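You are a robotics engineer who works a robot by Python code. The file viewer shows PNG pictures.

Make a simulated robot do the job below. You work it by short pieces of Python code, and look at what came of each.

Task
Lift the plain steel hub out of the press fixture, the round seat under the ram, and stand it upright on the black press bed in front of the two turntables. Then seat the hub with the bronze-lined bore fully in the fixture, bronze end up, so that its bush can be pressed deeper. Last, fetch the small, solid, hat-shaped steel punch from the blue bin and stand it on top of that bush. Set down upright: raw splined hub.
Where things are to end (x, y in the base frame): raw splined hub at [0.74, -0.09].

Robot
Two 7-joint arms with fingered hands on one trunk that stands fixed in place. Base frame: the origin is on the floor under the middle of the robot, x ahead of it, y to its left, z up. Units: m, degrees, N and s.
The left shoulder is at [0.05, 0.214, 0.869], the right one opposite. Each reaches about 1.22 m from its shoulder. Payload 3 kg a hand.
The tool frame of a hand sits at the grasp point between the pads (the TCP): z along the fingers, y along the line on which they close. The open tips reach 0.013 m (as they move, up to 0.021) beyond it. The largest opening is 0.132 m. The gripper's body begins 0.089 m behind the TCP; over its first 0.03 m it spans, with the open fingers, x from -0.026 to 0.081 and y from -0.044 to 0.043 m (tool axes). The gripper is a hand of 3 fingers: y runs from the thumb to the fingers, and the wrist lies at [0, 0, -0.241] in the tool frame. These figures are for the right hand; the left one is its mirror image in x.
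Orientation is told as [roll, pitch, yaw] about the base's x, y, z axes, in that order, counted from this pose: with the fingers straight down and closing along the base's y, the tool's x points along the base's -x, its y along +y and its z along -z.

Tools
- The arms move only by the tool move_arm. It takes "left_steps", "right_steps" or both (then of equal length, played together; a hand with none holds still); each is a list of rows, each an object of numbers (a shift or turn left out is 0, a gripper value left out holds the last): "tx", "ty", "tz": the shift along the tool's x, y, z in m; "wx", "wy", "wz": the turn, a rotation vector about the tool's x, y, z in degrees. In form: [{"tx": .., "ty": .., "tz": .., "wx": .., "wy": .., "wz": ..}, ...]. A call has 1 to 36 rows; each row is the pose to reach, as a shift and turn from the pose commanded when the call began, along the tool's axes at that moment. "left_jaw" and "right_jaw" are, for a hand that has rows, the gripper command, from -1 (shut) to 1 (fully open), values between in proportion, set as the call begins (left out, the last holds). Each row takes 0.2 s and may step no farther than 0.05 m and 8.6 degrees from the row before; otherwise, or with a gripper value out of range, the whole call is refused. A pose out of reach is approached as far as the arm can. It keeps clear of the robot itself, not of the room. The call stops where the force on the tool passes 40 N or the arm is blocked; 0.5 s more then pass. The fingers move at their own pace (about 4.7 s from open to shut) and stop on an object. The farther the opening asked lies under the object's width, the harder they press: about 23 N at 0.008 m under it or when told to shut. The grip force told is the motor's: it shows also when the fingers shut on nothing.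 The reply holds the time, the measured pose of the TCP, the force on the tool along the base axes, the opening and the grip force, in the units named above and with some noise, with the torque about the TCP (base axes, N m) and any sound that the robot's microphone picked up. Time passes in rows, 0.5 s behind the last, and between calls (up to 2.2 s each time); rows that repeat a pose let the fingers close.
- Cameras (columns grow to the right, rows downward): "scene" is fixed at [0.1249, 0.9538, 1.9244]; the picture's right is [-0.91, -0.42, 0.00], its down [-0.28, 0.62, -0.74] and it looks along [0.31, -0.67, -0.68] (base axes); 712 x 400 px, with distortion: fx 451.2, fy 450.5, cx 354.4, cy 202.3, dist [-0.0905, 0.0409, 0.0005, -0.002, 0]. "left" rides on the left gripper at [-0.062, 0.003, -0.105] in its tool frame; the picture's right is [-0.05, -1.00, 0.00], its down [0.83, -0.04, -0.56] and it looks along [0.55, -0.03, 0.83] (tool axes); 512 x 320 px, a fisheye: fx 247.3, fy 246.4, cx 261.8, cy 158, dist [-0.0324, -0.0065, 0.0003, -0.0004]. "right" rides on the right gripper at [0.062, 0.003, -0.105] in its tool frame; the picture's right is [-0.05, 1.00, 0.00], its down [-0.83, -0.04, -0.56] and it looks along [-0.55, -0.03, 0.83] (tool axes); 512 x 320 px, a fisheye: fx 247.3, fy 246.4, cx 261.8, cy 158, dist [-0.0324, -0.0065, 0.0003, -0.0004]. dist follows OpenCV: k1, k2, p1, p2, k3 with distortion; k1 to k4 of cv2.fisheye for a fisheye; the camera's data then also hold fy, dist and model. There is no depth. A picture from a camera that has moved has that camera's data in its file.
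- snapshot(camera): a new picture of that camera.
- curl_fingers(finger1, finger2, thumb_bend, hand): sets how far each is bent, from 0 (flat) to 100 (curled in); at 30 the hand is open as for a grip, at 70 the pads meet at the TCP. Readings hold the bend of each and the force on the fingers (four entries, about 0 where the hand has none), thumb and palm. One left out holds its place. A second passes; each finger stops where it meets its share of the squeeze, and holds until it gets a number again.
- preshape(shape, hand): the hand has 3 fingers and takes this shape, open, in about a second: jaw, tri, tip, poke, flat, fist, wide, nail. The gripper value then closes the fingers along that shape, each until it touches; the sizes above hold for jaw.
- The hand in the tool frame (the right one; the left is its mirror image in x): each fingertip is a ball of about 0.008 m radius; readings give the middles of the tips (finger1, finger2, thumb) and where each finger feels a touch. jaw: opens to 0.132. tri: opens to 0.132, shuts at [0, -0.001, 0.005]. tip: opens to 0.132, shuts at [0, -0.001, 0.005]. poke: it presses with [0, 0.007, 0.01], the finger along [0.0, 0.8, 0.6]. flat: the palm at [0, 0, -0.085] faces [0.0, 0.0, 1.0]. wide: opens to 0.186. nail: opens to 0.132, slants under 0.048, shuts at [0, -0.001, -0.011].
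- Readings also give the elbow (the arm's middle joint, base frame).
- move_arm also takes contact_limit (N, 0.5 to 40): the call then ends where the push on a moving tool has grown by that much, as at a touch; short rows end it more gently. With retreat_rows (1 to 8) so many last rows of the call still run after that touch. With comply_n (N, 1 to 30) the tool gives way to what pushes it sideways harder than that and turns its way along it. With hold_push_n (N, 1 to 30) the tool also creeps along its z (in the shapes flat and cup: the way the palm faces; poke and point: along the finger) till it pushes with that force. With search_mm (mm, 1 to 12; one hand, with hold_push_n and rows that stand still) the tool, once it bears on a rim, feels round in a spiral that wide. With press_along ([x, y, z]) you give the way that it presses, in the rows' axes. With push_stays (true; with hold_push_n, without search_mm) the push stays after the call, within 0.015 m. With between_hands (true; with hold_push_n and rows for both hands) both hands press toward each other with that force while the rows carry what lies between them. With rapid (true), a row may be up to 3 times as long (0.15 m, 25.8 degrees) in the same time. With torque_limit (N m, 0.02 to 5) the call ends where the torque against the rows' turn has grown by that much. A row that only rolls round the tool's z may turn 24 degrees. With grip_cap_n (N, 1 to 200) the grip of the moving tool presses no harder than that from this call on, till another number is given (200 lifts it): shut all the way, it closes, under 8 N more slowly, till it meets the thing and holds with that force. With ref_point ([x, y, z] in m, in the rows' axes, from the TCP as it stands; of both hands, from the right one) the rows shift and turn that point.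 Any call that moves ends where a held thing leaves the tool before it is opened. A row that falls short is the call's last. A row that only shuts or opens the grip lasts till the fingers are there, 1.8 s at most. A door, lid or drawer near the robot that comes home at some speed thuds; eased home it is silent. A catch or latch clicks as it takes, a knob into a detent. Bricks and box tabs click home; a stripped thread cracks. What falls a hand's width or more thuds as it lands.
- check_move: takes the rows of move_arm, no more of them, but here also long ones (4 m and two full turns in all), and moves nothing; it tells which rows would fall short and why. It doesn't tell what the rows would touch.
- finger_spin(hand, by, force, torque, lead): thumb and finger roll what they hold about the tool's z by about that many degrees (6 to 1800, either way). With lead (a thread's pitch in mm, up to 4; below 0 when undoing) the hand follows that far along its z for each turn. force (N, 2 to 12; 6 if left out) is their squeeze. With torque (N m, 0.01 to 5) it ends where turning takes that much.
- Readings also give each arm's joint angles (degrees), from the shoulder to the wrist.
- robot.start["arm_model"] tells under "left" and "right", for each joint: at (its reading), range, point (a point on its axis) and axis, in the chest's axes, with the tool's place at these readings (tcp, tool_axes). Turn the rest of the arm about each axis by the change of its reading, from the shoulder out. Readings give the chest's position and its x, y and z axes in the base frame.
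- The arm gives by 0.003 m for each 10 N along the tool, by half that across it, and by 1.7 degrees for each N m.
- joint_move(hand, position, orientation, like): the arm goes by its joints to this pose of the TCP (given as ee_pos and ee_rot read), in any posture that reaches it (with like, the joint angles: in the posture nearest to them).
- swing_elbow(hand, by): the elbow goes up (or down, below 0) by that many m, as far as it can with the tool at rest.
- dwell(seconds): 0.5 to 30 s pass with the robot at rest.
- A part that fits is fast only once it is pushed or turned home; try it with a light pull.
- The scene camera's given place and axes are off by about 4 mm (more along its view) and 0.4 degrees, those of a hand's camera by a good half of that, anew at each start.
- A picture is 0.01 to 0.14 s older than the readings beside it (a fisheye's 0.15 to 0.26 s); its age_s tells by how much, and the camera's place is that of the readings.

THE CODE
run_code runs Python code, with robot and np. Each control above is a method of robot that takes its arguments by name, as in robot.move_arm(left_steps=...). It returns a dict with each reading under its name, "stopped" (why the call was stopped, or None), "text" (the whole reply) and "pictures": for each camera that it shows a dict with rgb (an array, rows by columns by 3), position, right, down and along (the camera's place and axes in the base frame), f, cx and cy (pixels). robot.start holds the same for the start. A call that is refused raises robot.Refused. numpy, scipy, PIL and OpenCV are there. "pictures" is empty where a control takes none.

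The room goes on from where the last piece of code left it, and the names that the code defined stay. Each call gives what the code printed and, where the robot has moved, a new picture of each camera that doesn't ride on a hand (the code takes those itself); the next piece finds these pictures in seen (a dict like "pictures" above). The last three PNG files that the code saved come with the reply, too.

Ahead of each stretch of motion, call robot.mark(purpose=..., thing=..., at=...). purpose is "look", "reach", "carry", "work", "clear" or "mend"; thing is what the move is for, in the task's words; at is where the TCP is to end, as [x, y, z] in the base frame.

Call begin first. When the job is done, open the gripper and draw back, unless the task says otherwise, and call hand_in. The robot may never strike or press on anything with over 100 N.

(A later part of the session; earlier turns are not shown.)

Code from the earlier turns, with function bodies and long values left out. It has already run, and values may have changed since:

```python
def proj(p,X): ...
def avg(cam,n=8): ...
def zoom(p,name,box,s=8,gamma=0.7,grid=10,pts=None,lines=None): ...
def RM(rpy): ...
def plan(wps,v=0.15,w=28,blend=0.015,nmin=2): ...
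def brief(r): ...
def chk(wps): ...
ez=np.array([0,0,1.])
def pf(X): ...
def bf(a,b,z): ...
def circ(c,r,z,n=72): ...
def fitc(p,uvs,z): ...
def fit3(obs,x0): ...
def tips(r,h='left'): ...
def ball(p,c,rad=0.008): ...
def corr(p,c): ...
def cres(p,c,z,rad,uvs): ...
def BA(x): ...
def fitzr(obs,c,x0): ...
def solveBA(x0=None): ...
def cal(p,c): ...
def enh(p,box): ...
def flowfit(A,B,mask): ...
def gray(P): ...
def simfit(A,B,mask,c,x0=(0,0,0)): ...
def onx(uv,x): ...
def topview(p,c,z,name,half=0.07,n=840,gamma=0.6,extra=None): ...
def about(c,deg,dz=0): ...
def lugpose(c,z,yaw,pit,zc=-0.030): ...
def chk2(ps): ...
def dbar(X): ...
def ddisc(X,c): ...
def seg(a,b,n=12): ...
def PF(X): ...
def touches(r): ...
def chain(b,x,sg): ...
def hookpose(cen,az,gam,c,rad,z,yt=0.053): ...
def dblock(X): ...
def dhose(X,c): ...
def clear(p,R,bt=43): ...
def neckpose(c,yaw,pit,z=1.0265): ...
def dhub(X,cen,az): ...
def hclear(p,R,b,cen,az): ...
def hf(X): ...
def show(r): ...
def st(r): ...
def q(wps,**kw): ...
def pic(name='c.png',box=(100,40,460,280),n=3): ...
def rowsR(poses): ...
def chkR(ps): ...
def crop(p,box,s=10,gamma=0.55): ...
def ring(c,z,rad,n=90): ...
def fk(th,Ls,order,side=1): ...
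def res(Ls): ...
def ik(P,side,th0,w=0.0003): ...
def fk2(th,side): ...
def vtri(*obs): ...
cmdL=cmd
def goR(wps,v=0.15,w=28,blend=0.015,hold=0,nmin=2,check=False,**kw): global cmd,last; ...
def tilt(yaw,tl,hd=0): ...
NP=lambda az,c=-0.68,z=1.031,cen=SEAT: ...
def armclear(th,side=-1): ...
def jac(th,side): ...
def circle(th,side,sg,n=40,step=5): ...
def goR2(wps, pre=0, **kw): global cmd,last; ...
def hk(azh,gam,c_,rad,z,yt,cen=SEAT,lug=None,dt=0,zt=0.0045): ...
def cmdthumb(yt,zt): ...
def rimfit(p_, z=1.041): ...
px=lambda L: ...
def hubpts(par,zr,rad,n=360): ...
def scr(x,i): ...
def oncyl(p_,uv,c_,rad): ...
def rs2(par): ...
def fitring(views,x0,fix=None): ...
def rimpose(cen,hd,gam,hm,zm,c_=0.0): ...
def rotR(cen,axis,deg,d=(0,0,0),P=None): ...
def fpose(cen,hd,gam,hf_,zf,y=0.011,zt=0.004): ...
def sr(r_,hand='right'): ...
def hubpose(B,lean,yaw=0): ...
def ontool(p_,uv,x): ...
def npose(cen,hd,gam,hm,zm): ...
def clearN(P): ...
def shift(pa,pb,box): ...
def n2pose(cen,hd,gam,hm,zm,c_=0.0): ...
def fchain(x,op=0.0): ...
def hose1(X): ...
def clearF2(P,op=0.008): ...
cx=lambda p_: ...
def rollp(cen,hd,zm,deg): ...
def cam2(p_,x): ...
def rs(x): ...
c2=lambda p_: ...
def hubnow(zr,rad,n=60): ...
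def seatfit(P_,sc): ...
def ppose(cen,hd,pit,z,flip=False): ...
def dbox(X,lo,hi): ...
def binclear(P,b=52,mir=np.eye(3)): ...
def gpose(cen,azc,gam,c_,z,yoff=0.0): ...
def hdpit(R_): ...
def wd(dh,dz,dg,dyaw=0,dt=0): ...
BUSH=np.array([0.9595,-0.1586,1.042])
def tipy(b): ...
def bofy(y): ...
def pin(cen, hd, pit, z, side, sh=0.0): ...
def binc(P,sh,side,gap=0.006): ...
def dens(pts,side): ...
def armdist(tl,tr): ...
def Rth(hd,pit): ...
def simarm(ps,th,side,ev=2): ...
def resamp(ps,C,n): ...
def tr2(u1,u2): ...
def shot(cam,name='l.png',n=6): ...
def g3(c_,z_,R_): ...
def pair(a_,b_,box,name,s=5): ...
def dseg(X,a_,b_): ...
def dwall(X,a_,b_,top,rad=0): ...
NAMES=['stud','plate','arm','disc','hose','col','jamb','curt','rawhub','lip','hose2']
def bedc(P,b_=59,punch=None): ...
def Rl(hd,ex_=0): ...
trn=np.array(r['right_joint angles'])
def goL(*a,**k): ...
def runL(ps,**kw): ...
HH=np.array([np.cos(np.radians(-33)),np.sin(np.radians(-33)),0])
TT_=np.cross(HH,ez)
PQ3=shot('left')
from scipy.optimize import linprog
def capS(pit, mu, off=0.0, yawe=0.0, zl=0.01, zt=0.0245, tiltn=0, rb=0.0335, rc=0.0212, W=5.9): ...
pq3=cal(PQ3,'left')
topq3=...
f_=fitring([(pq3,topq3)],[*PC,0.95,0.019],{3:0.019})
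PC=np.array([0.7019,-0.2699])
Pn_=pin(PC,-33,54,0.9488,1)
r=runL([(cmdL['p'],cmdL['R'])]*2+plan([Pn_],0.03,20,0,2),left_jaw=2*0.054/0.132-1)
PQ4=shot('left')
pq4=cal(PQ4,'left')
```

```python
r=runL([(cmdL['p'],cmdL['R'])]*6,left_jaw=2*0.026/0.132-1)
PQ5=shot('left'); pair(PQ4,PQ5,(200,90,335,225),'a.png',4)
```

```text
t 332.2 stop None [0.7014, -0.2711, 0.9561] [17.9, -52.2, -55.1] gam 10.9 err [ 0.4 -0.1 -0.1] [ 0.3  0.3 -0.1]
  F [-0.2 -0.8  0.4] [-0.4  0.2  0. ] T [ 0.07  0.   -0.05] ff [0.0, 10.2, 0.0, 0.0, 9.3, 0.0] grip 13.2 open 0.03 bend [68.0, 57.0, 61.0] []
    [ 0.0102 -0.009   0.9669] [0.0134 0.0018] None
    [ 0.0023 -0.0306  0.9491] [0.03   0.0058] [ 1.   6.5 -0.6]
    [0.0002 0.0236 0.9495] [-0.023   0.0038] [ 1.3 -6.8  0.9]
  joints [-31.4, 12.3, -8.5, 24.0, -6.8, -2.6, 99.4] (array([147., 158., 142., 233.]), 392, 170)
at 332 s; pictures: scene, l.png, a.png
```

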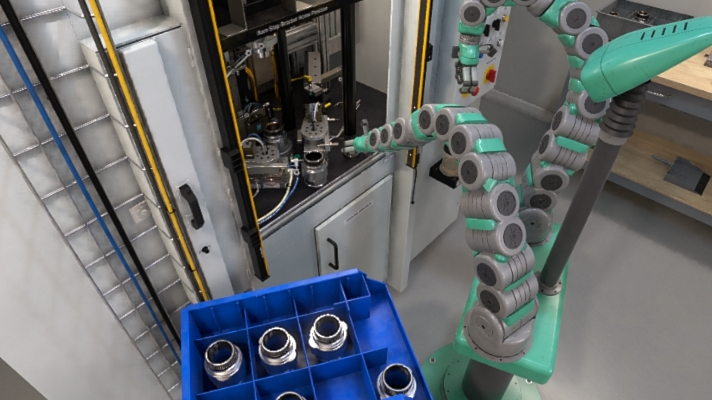

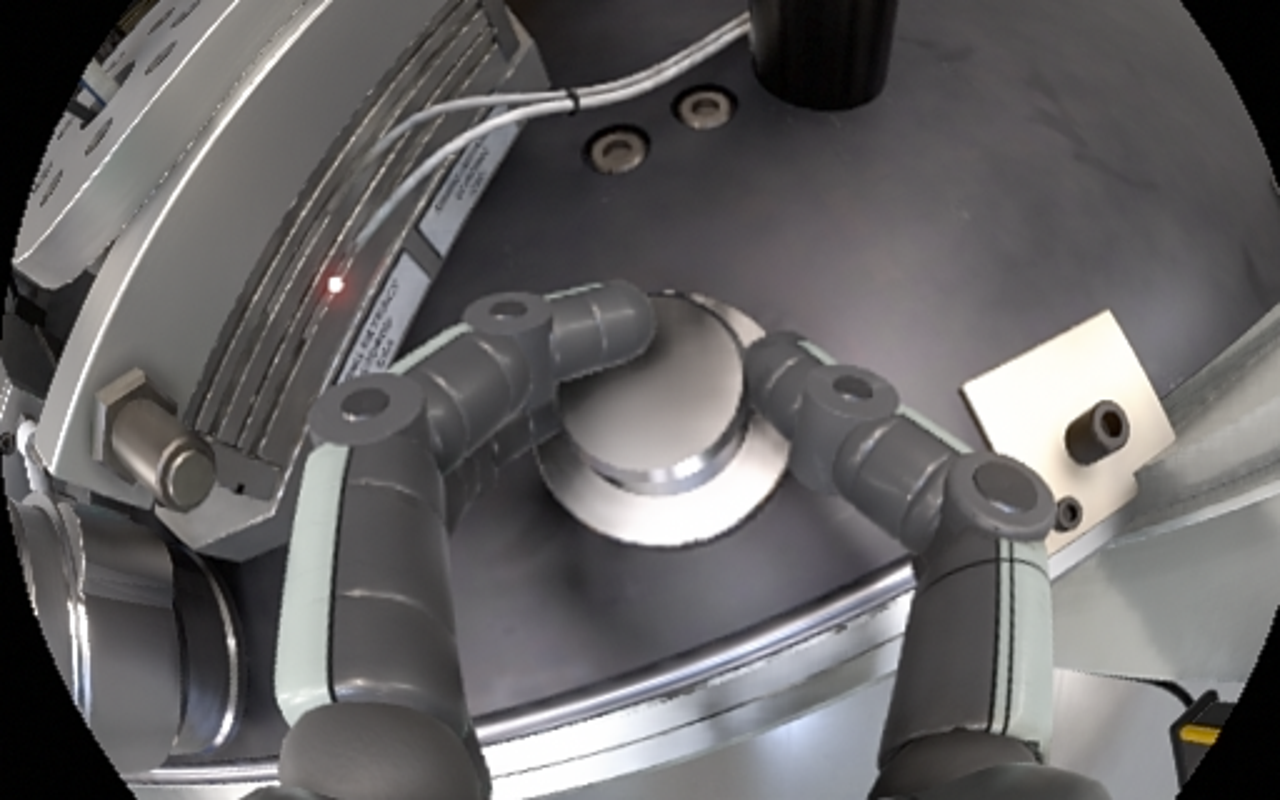

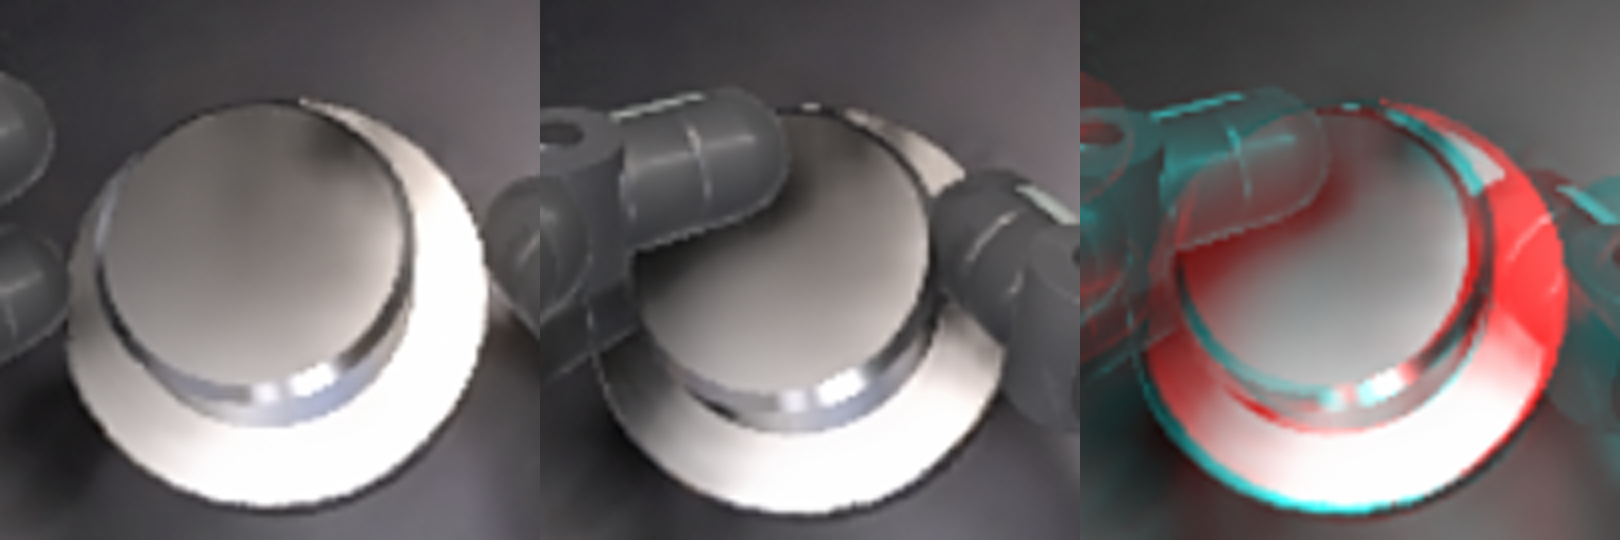

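```python
r=runL([(cmdL['p'],cmdL['R'])]*4,left_jaw=-1)
PQ6=shot('left'); pair(PQ5,PQ6,(200,90,335,225),'a.png',4)
```

```text
t 333.2 stop None [0.7011, -0.2716, 0.9559] [17.9, -52.1, -55.2] gam 10.9 err [ 0.5  0.5 -0.3] [ 0.3  0.2 -0.2]
  F [-0.5  0.7 -1.2] [-0.6 -0.  -0. ] T [ 0.09 -0.01  0.07] ff [0.0, 16.7, 0.0, 0.0, 17.9, 0.0] grip 22.7 open 0.0279 bend [73.0, 57.0, 62.0] []
    [0.0076 0.0001 0.9664] [ 0.0047 -0.0002] None
    [ 0.0024 -0.03    0.9489] [0.03   0.0058] [-0.2  4.9  0.6]
    [-0.0003  0.0235  0.9503] [-0.0222  0.0028] [ 1.  -6.4 -0.9]
  joints [-31.3, 12.3, -8.6, 24.0, -6.7, -2.6, 99.5] (array([148., 158., 143., 233.]), 392, 170)
at 333 s; pictures: scene, l.png, a.png
```

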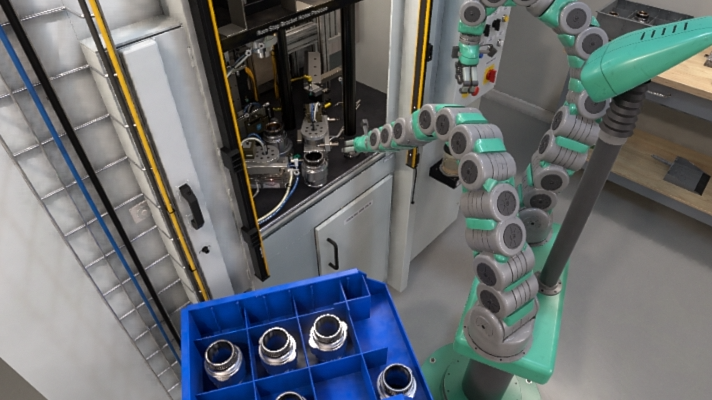

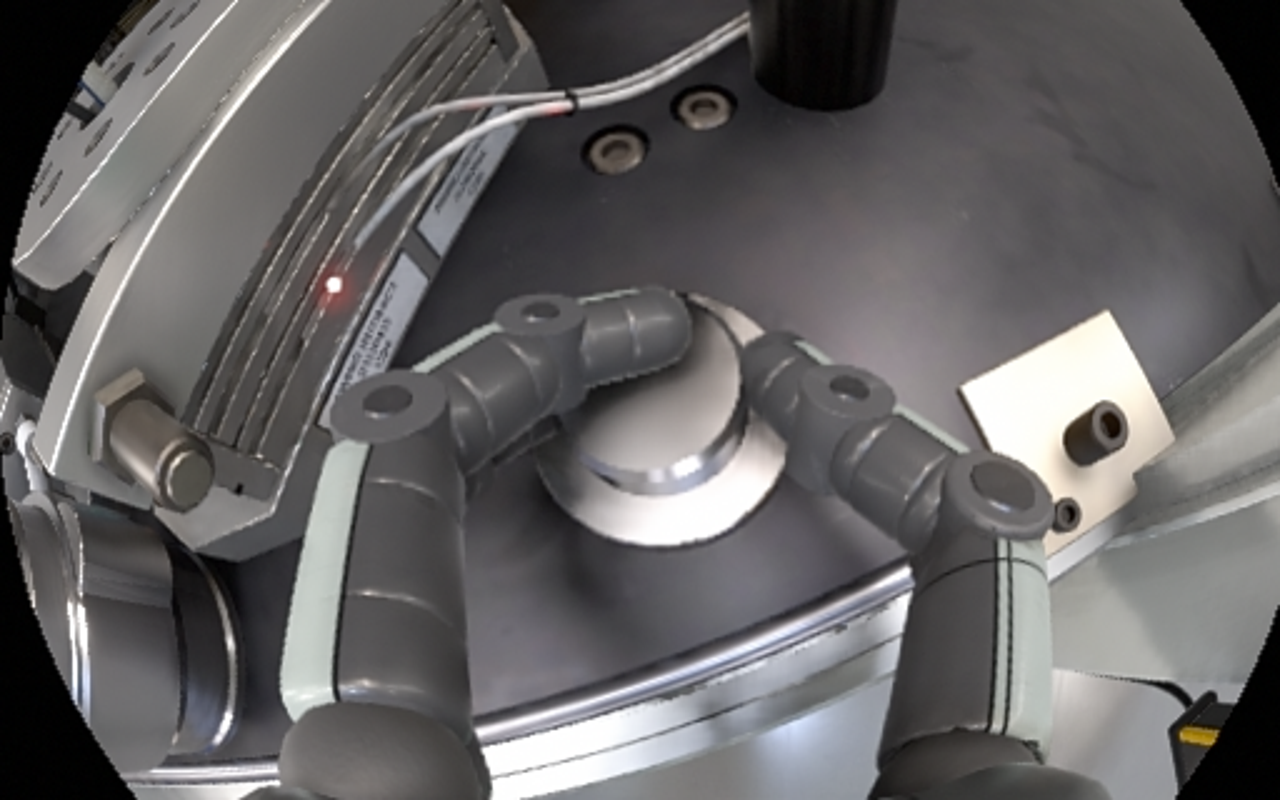

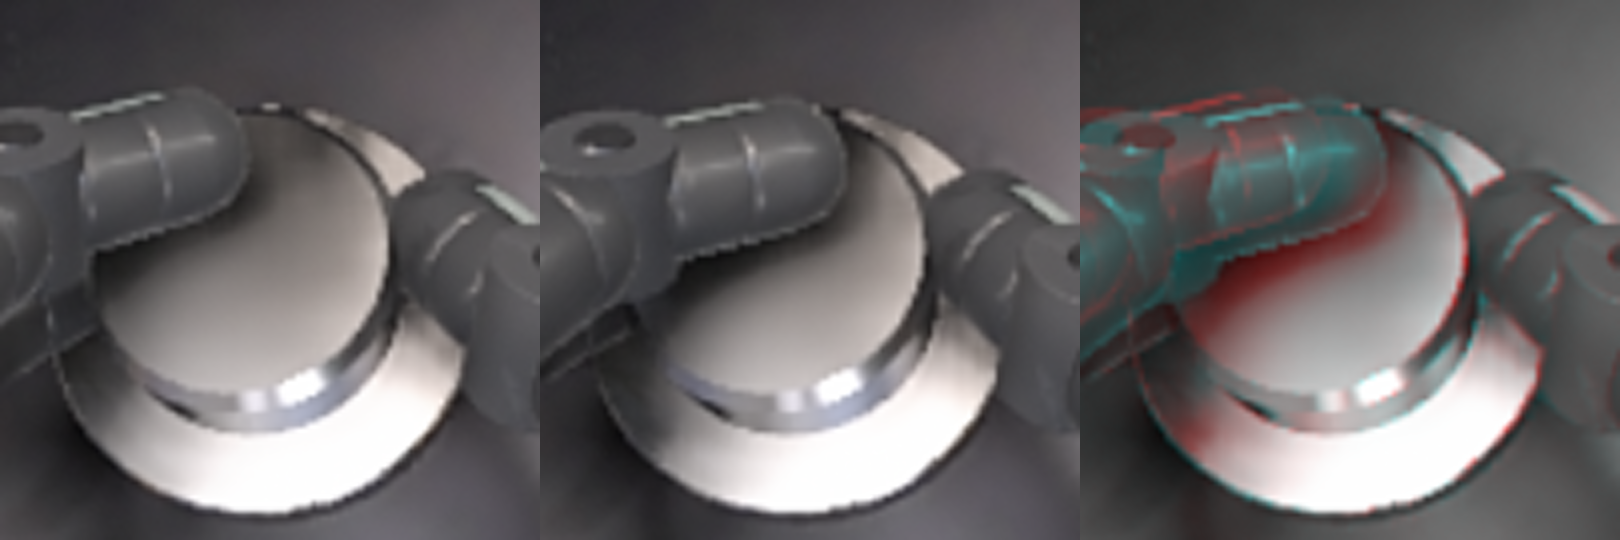

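```python
PGR=(np.array(r['left_ee_pos']),RM(r['left_ee_rot']))
robot.mark(purpose='carry',thing='hat-shaped steel punch',at=[float(v_) for v_ in pin(BUSH,-22,54,1.072,1)[0]])
r=goL([(cmdL['p']+0.018*ez,None)],v=0.03,hold=3)
PQ7=shot('left'); pair(PQ6,PQ7,(200,90,335,225),'a.png',4)
```

```text
t 335.1 stop None [0.7014, -0.273, 0.974] [17.7, -52.2, -54.9] gam 10.7 err [ 1.5  1.5 -0.2] [ 0.1  0.3 -0. ]
  F [ 0.9 -0.1 -6.3] [-0.1 -0.4 -5.7] T [-0.01 -0.   -0.03] ff [0.0, 17.6, 0.0, 0.1, 17.4, 0.0] grip 22.6 open 0.0279 bend [73.0, 56.0, 62.0] []
    [0.0086 0.001  0.9845] [ 0.0047 -0.0002] None
    [ 0.0033 -0.029   0.967 ] [0.03   0.0058] [0.4 4.7 0.5]
    [0.0009 0.0235 0.9675] [-0.0213  0.0035] [ 0.8 -6.6  0.8]
  joints [-32.2, 11.9, -7.2, 23.8, -7.7, -1.8, 98.3] (array([149., 159., 144., 234.]), 378, 174)
at 335 s; pictures: scene, l.png, a.png
```

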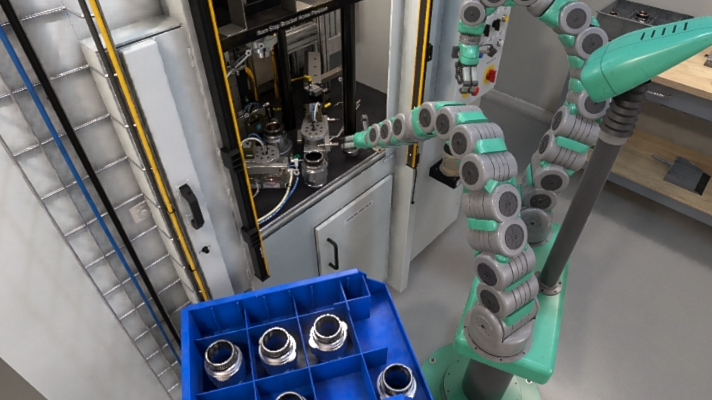

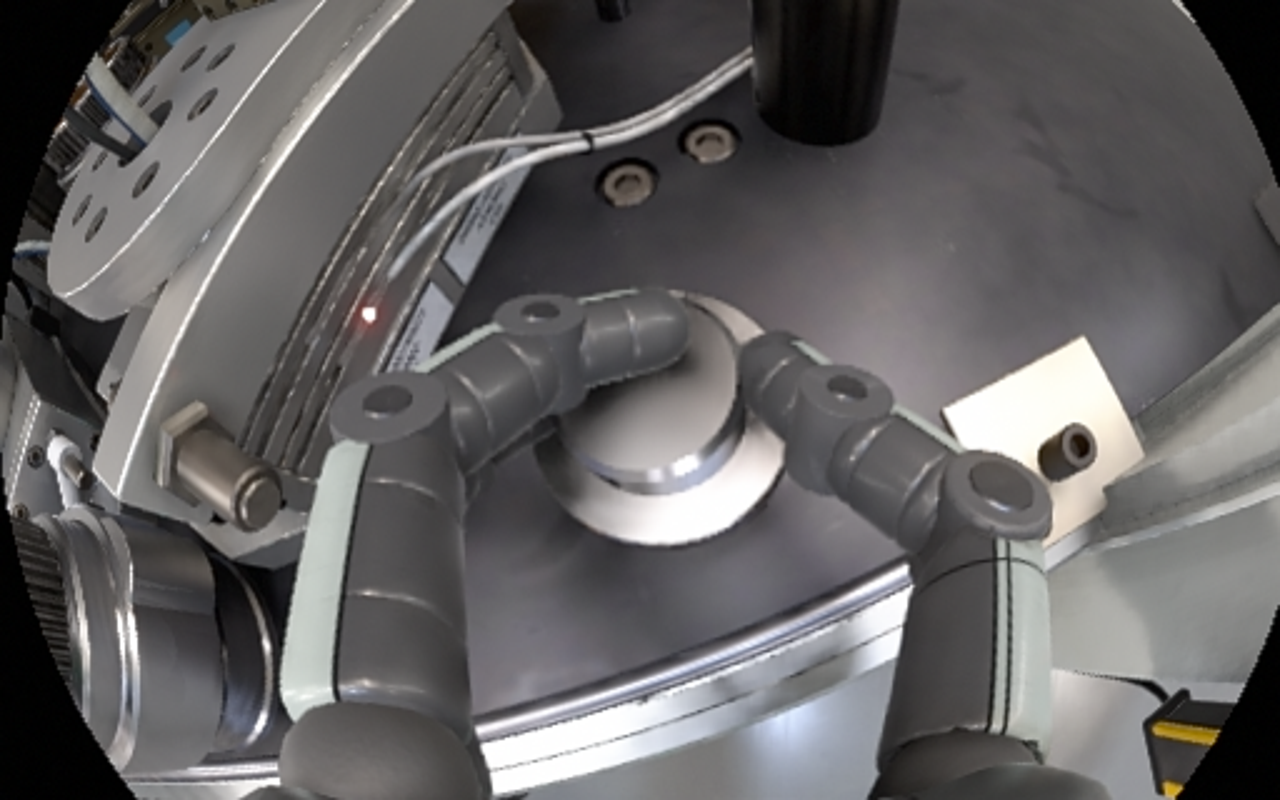

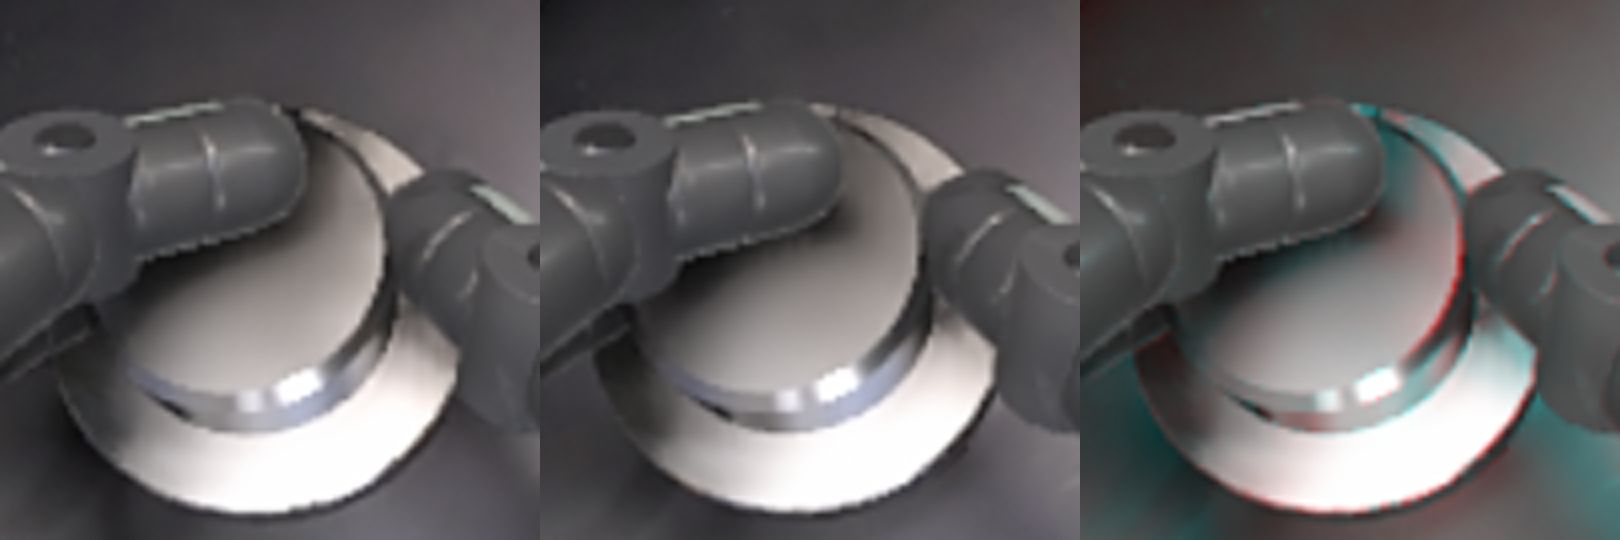

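```python
pq7=cal(PQ7,'left'); zoom(pq7,'a.png',(200,100,335,230),8,0.9,5)
PN_=(np.array(r['left_ee_pos']),RM(r['left_ee_rot'])); c_now=PC+0.0018*HH[:2]-0.0025*TT_[:2]
PUT=(np.vstack([ring(c_now,z_,0.034,16) for z_ in (0.918+0.017,0.935+0.017)])-PN_[0])@PN_[1]
CAR=[pin(bf(-0.217,-0.19,0),-33,54,1.04,1),pin(bf(-0.22,-0.16,0),-32,54,1.10,1),pin(bf(-0.21,-0.04,0),-26,54,1.115,1),pin(bf(-0.16,0.012,0),-23,54,1.11,1),pin(bf(-0.075,0.006,0),-22,54,1.098,1)]
ps=plan(CAR,0.09,20,0.02,2); print(len(ps)); chk2(ps)
tl=np.array(r['left_joint angles']); print(NAMES)
for i,P_ in enumerate(ps):
    tl,e1=ik(P_,1,tl,1e-4)
    if i%2==1 or i<8: print(P_[0].round(3),round(e1*1000,1),tl.round(),round(armdist(tl,trn),2),armclear(tl,1)[0].min(),bedc(P_,57,PUT))
```

```text
26
every row is in reach
['stud', 'plate', 'arm', 'disc', 'hose', 'col', 'jamb', 'curt', 'rawhub', 'lip', 'hose2']
[ 0.7   -0.271  0.98 ] 0.0 [-33.  12.  -7.  24.  -8.  -1.  98.] 0.22 143.0 [  5  37  54  44  82  39  45  96  67  21 248]
[ 0.699 -0.271  0.992] 0.0 [-33.  11.  -6.  23.  -8.  -1.  98.] 0.22 143.0 [  5  39  55  46  83  39  44  95  68  26 249]
[ 0.696 -0.272  1.009] 0.0 [-34.  11.  -6.  23.  -9.  -0.  97.] 0.22 143.0 [ 13  42  58  48  86  40  42  93  69  39 251]
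[ 0.694 -0.272  1.026] 0.0 [-34.  11.  -5.  23.  -9.   1.  97.] 0.22 143.0 [ 23  45  60  51  88  41  41  91  73  54 252]
[ 0.693 -0.27   1.043] 0.0 [-35.  10.  -4.  23. -10.   2.  96.] 0.22 145.0 [ 34  50  61  54  89  43  41  92  78  70 252]
[ 0.693 -0.265  1.059] 0.0 [-35.  10.  -3.  23. -10.   2.  95.] 0.22 149.0 [ 32  49  60  52  87  47  45  95  83  86 249]
[ 0.694 -0.259  1.075] 0.0 [-35.   9.  -3.  22. -10.   3.  94.] 0.22 155.0 [ 32  45  57  48  85  53  51 100  88 101 244]
[ 0.696 -0.25   1.089] 0.0 [-35.   9.  -2.  22. -11.   4.  93.] 0.23 162.0 [ 37  44  54  44  81  58  59 108  86 116 238]
[ 0.704 -0.227  1.108] 0.0 [-35.   8.  -1.  22. -11.   4.  91.] 0.25 182.0 [ 49  45  52  40  68  76  82 129  70 134 219]
[ 0.717 -0.196  1.114] 0.0 [-33.   8.   0.  22. -12.   4.  90.] 0.28 209.0 [ 56  47  56  36  55 103 114 159  51 140 192]
[ 0.731 -0.164  1.118] 0.0 [-31.   8.   1.  22. -12.   4.  89.] 0.3 237.0 [ 60  51  71  39  51 131 148 190  48 145 164]
[ 0.749 -0.136  1.121] 0.0 [-29.   8.   2.  22. -13.   5.  87.] 0.33 262.0 [ 64  55  89  43  55 154 180 219  51 148 136]
[ 0.776 -0.116  1.12 ] 0.0 [-28.   9.   3.  21. -13.   5.  86.] 0.35 282.0 [ 74  65 101  43  57 169 209 240  50 152 104]
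[ 0.807 -0.106  1.117] 0.0 [-27.  10.   4.  19. -13.   6.  84.] 0.36 295.0 [ 89  83 113  42  57 177 235 256  47 159  73]
[ 0.839 -0.112  1.113] 0.0 [-28.  12.   5.  17. -12.   7.  82.] 0.37 293.0 [102 100 109  37  42 172 246 262  44 172  49]
[ 0.871 -0.125  1.108] 0.0 [-29.  14.   5.  15. -10.   9.  81.] 0.37 276.0 [115 107 103  34  27 166 242 265  56 191  36]
[ 0.887 -0.131  1.105] 0.0 [-29.  15.   5.  13.  -9.   9.  80.] 0.36 269.0 [121 112 102  35  21 166 240 269  69 202  33]
at 335 s; pictures: scene, a.png
```

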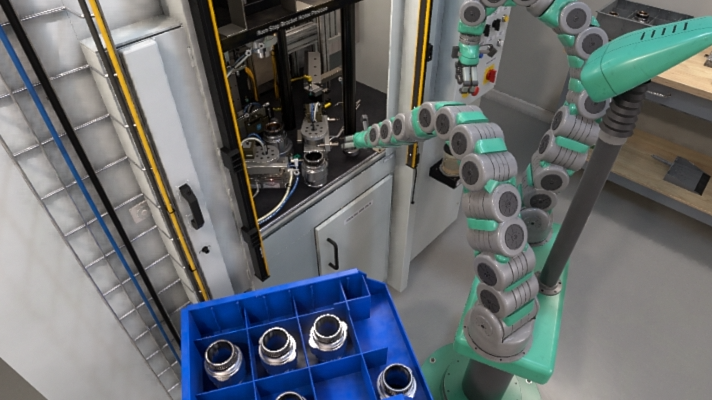

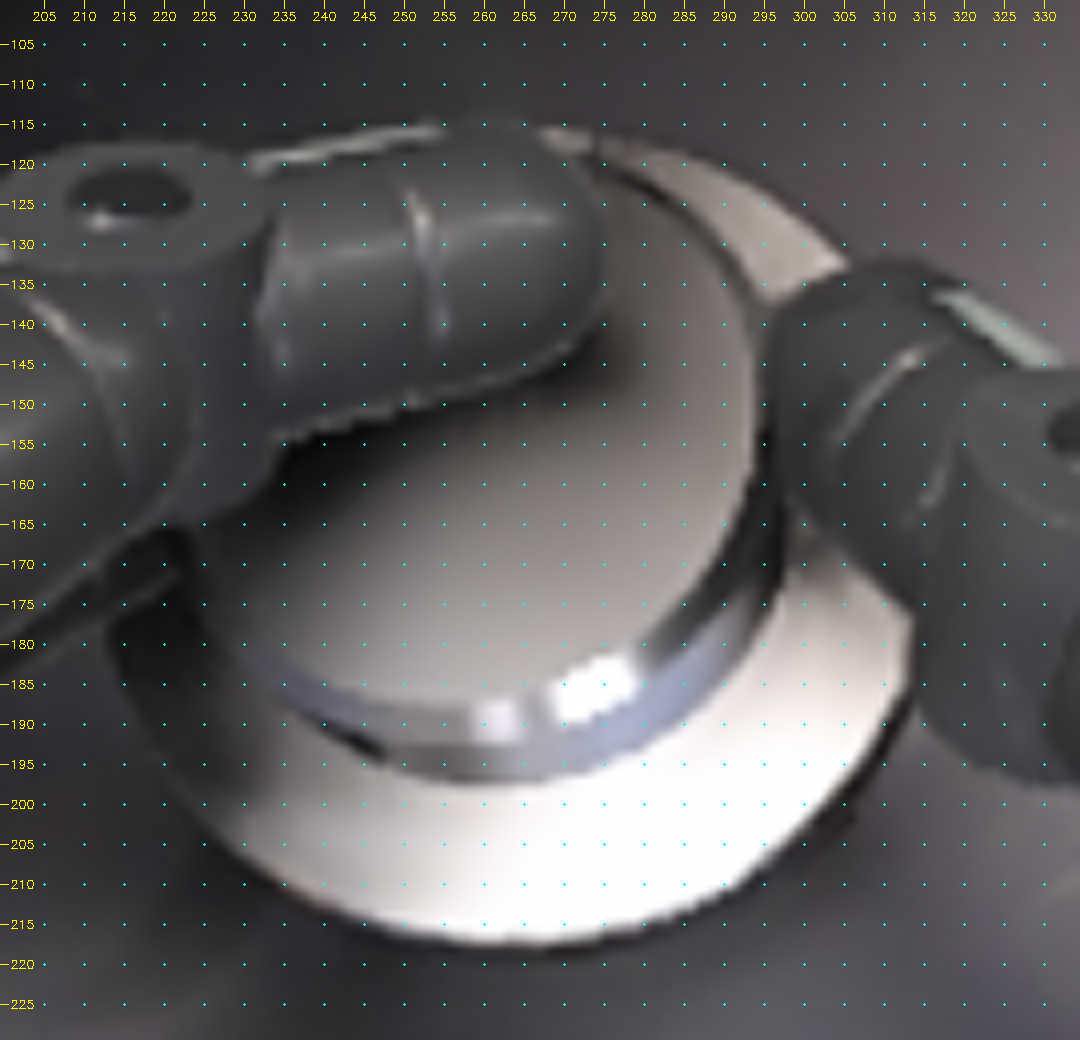

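```python
print(pf(np.r_[c_now,0]))
CAR=[pin(bf(-0.211,-0.199,0),-33,54,0.983,1),pin(bf(-0.217,-0.196,0),-33,54,1.045,1),pin(bf(-0.22,-0.16,0),-32,54,1.10,1),pin(bf(-0.21,-0.04,0),-26,54,1.115,1),pin(bf(-0.16,0.014,0),-23,54,1.11,1),pin(bf(-0.075,0.009,0),-23,54,1.098,1)]
ps=plan(CAR,0.08,20,0.012,2); print(len(ps),np.min([bedc(P_,57,PUT) for P_ in ps],0),[bedc(P_,57,PUT)[0] for P_ in ps[:8]])
r=runL(ps)
PQ8=shot('left'); pair(PQ7,PQ8,(200,90,335,225),'a.png',4)
```

```text
[-0.2054 -0.183   0.    ]
29 [ 7 39 52 36 25 33 32 83 44 21 29] [np.int64(7), np.int64(11), np.int64(18), np.int64(26), np.int64(34), np.int64(43), np.int64(39), np.int64(36)]
t 341.3 stop None [0.888, -0.1299, 1.1056] [17.8, -51.9, -44.9] gam 10.9 err [0.6 1.2 0.2] [ 0.3 -0.   0.1]
  F [ 0.7 -0.2 -7.1] None T [-0.05  0.01  0.03] ff [0.1, 17.9, 0.0, 0.0, 17.9, 0.1] grip 22.5 open 0.0271 bend [73.0, 57.0, 62.0] []
    [ 0.0867 -0.2218  1.116 ] [ 0.0047 -0.0002] None
    [ 0.076  -0.2495  1.098 ] [0.0289 0.0058] [2.1 4.2 1.1]
    [ 0.0837 -0.1982  1.0986] [-0.0217  0.0042] [-0.9 -5.1  1. ]
  joints [-36.2, 14.9, 10.1, 12.5, -15.2, 9.9, 77.7] (array([327., 332., 302., 274.]), 193, 201)
at 341 s; pictures: scene, l.png, a.png
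```

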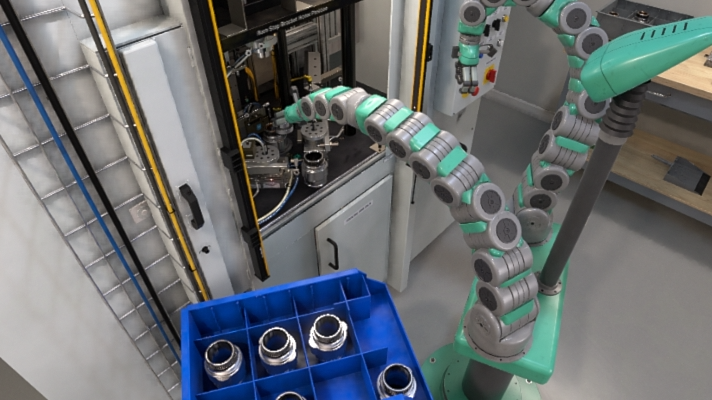

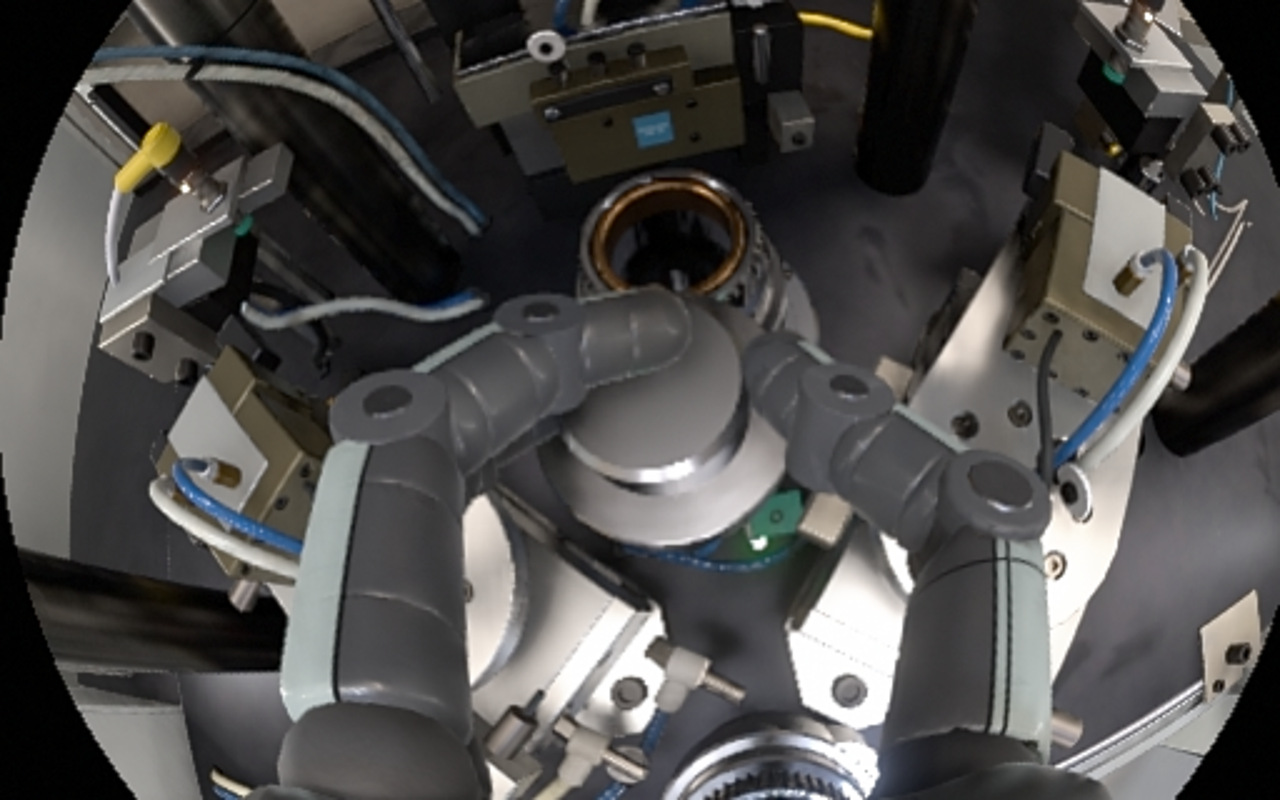

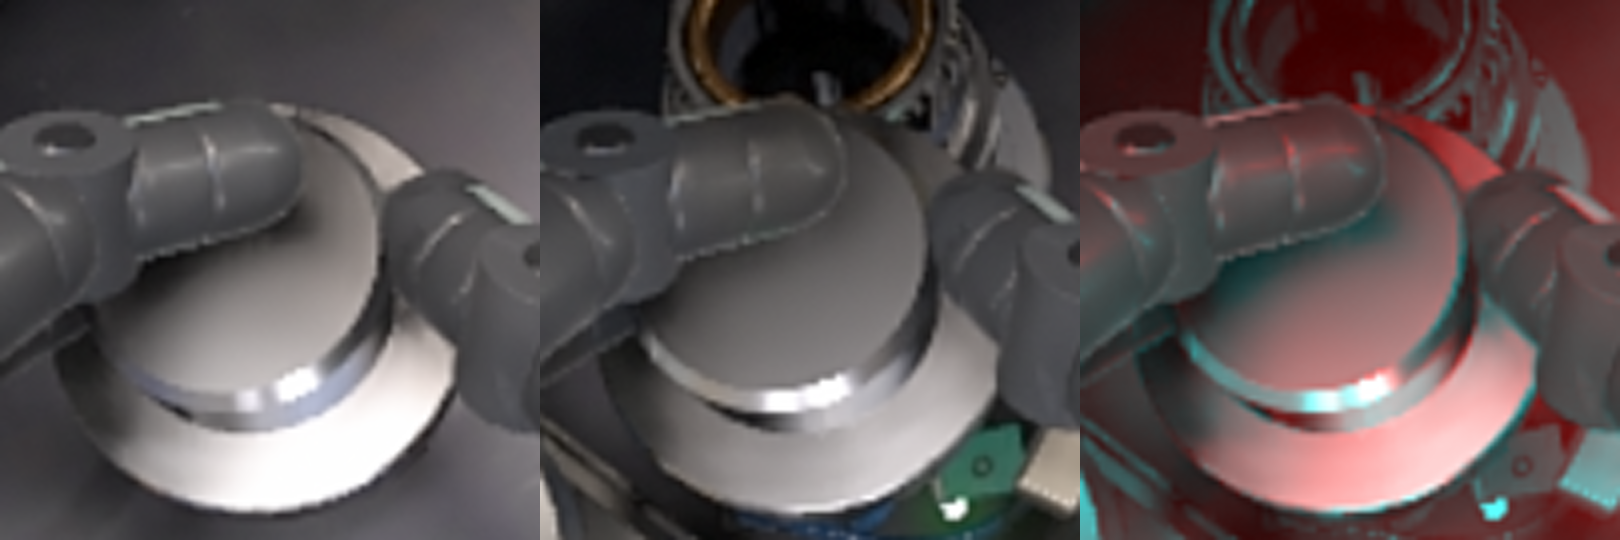

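```python
PQ8=avg('left',12); pq8=cal(PQ8,'left')
zoom(pq8,'a.png',(222,60,332,135),11,0.55,5,proj(pq8,ring(BUSH,1.042,0.0275,40)))
zoom(pq8,'b.png',(205,105,325,228),8,0.7,5)
```

```text
at 341 s; pictures: a.png, b.png
```

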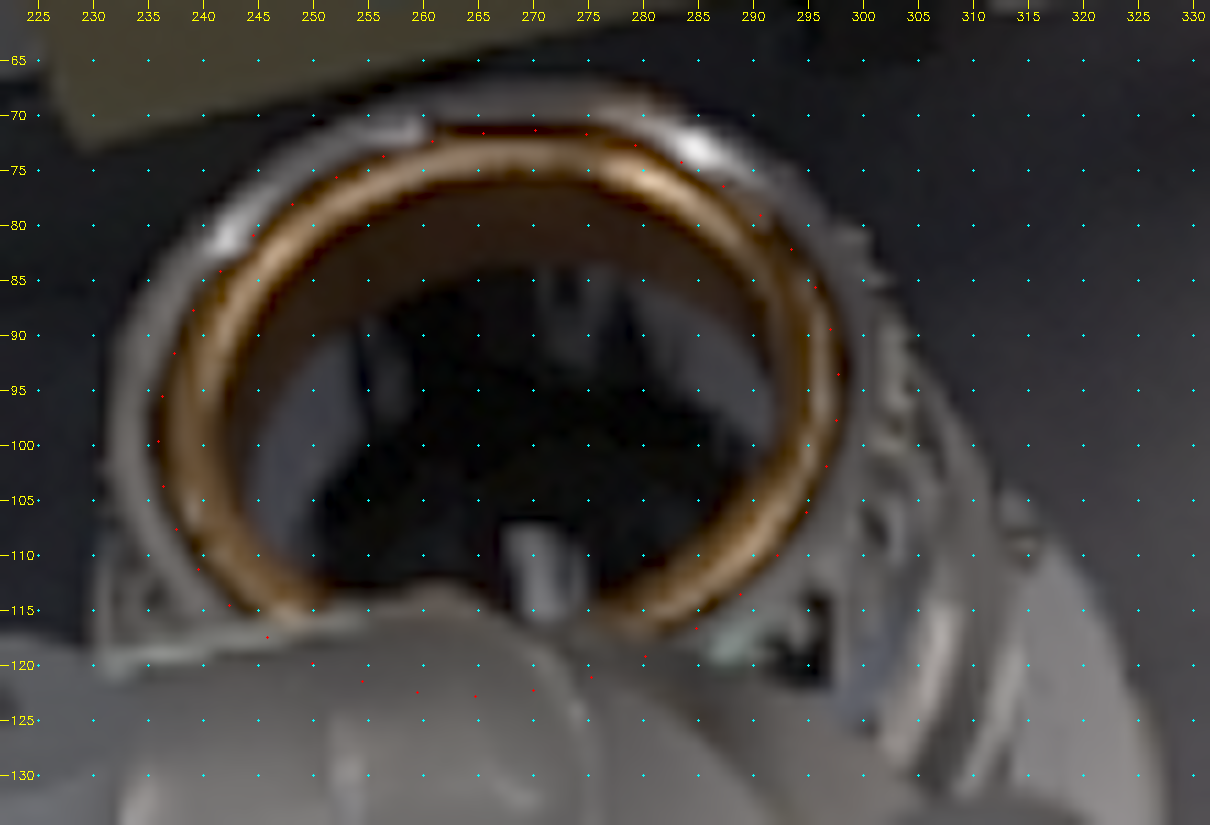

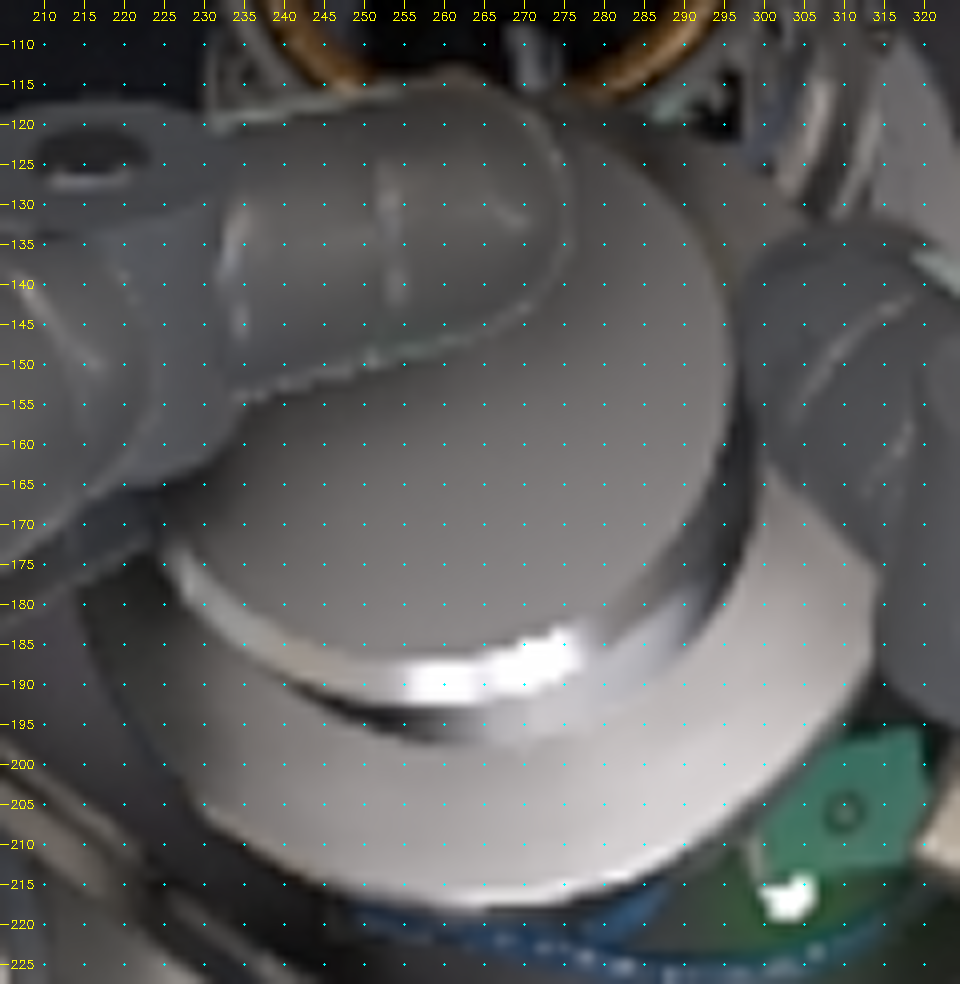

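```python
gap8=[(270,71.3),(256,73.5),(244.5,80.5),(237.3,91),(235.7,100),(238,109),(242.5,114.5),(285,116.3),(292,110.5),(297,102),(298.6,93),(296,84.5),(288,76.3),(279,72.3)]
br8=[(283,118.8),(295,124),(304,131),(313,186.5),(303,200.5),(289,211.3),(265,217.7),(245,214),(230,205),(219,191),(213.8,179)]
tp8=[(278,121.5),(288,130),(294.5,142),(296,153),(292,167),(282,178.5),(262,186.8),(245,185.5),(233,178.5)]
p_=np.array(r['left_ee_pos']);R_=RM(r['left_ee_rot'])
fb=fitring([(pq8,gap8)],[0.96,-0.16,1.042,0.0275],{2:1.042}); print(fb,fitring([(pq8,gap8)],[0.96,-0.16,1.042,0.0275],{3:0.0278}))
f1=fitring([(pq8,br8)],[0.89,-0.13,1.08,0.032],{3:0.0322}); f2=fitring([(pq8,tp8)],[0.89,-0.13,1.10,0.019],{3:0.019}); print(f1,f2)
BUSH2=np.r_[fb[0][:2],1.042]; D_=BUSH2[:2]-f1[0][:2]; print(D_)
PH_=(np.r_[cmdL['p'][:2]+D_,1.092],cmdL['R'].copy()); chk2([PH_,(PH_[0]-0.02*ez,PH_[1])]); print(NAMES,bedc(PH_,57,PUT),bedc((PH_[0]-0.014*ez,PH_[1]),52))
AZ=-23; CEN=BUSH2[:2].copy()
r=goL([(PH_[0]+np.r_[-0.2*D_,0.004],None),PH_],v=0.06,blend=0.008)
PQ9=shot('left',n=12); pq9=cal(PQ9,'left'); pair(PQ8,PQ9,(200,90,335,225),'a.png',4)
zoom(pq9,'b.png',(180,110,380,300),5,0.6,10,np.vstack([proj(pq9,ring(BUSH2,0.9618,0.0547,40)),proj(pq9,ring(BUSH2,1.042,0.0275,40))]))
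```

```text
(array([ 0.9596, -0.1589,  1.042 ,  0.0278]), np.float64(0.43)) (array([ 0.9597, -0.1589,  1.0419,  0.0278]), np.float64(0.43))
(array([ 0.891 , -0.1249,  1.0822,  0.0322]), np.float64(0.31)) (array([ 0.8901, -0.1251,  1.1062,  0.019 ]), np.float64(0.18))
[ 0.0686 -0.034 ]
every row is in reach
['stud', 'plate', 'arm', 'disc', 'hose', 'col', 'jamb', 'curt', 'rawhub', 'lip', 'hose2'] [151 135 118  61  46 178 249 296 114 241  60] [141 124 109  47  43 174 249 296 101 229  54]
t 343.5 stop None [0.9569, -0.162, 1.0939] [17.9, -52.0, -45.0] gam 10.9 err [-0.1 -0.6  1.9] [0.3 0.1 0. ]
  F [-0.1 -0.3 -5.8] None T [-0.04 -0.01 -0.02] ff [0.1, 17.9, 0.0, 0.1, 18.0, 0.1] grip 22.8 open 0.0271 bend [73.0, 57.0, 62.0] []
    [0.006  0.0021 1.1044] [ 0.0047 -0.0002] None
    [ 0.0003 -0.027   1.0864] [0.0289 0.0058] [1.5 5.3 0.9]
    [-0.0011  0.0249  1.0869] [-0.0217  0.0042] [ 0.2 -5.   0.5]
  joints [-37.4, 22.4, 9.6, 2.1, -2.4, 16.5, 70.3] (array([312., 314., 295., 249.]), 172, 155)
at 344 s; pictures: scene, l.png, a.png, b.png
```

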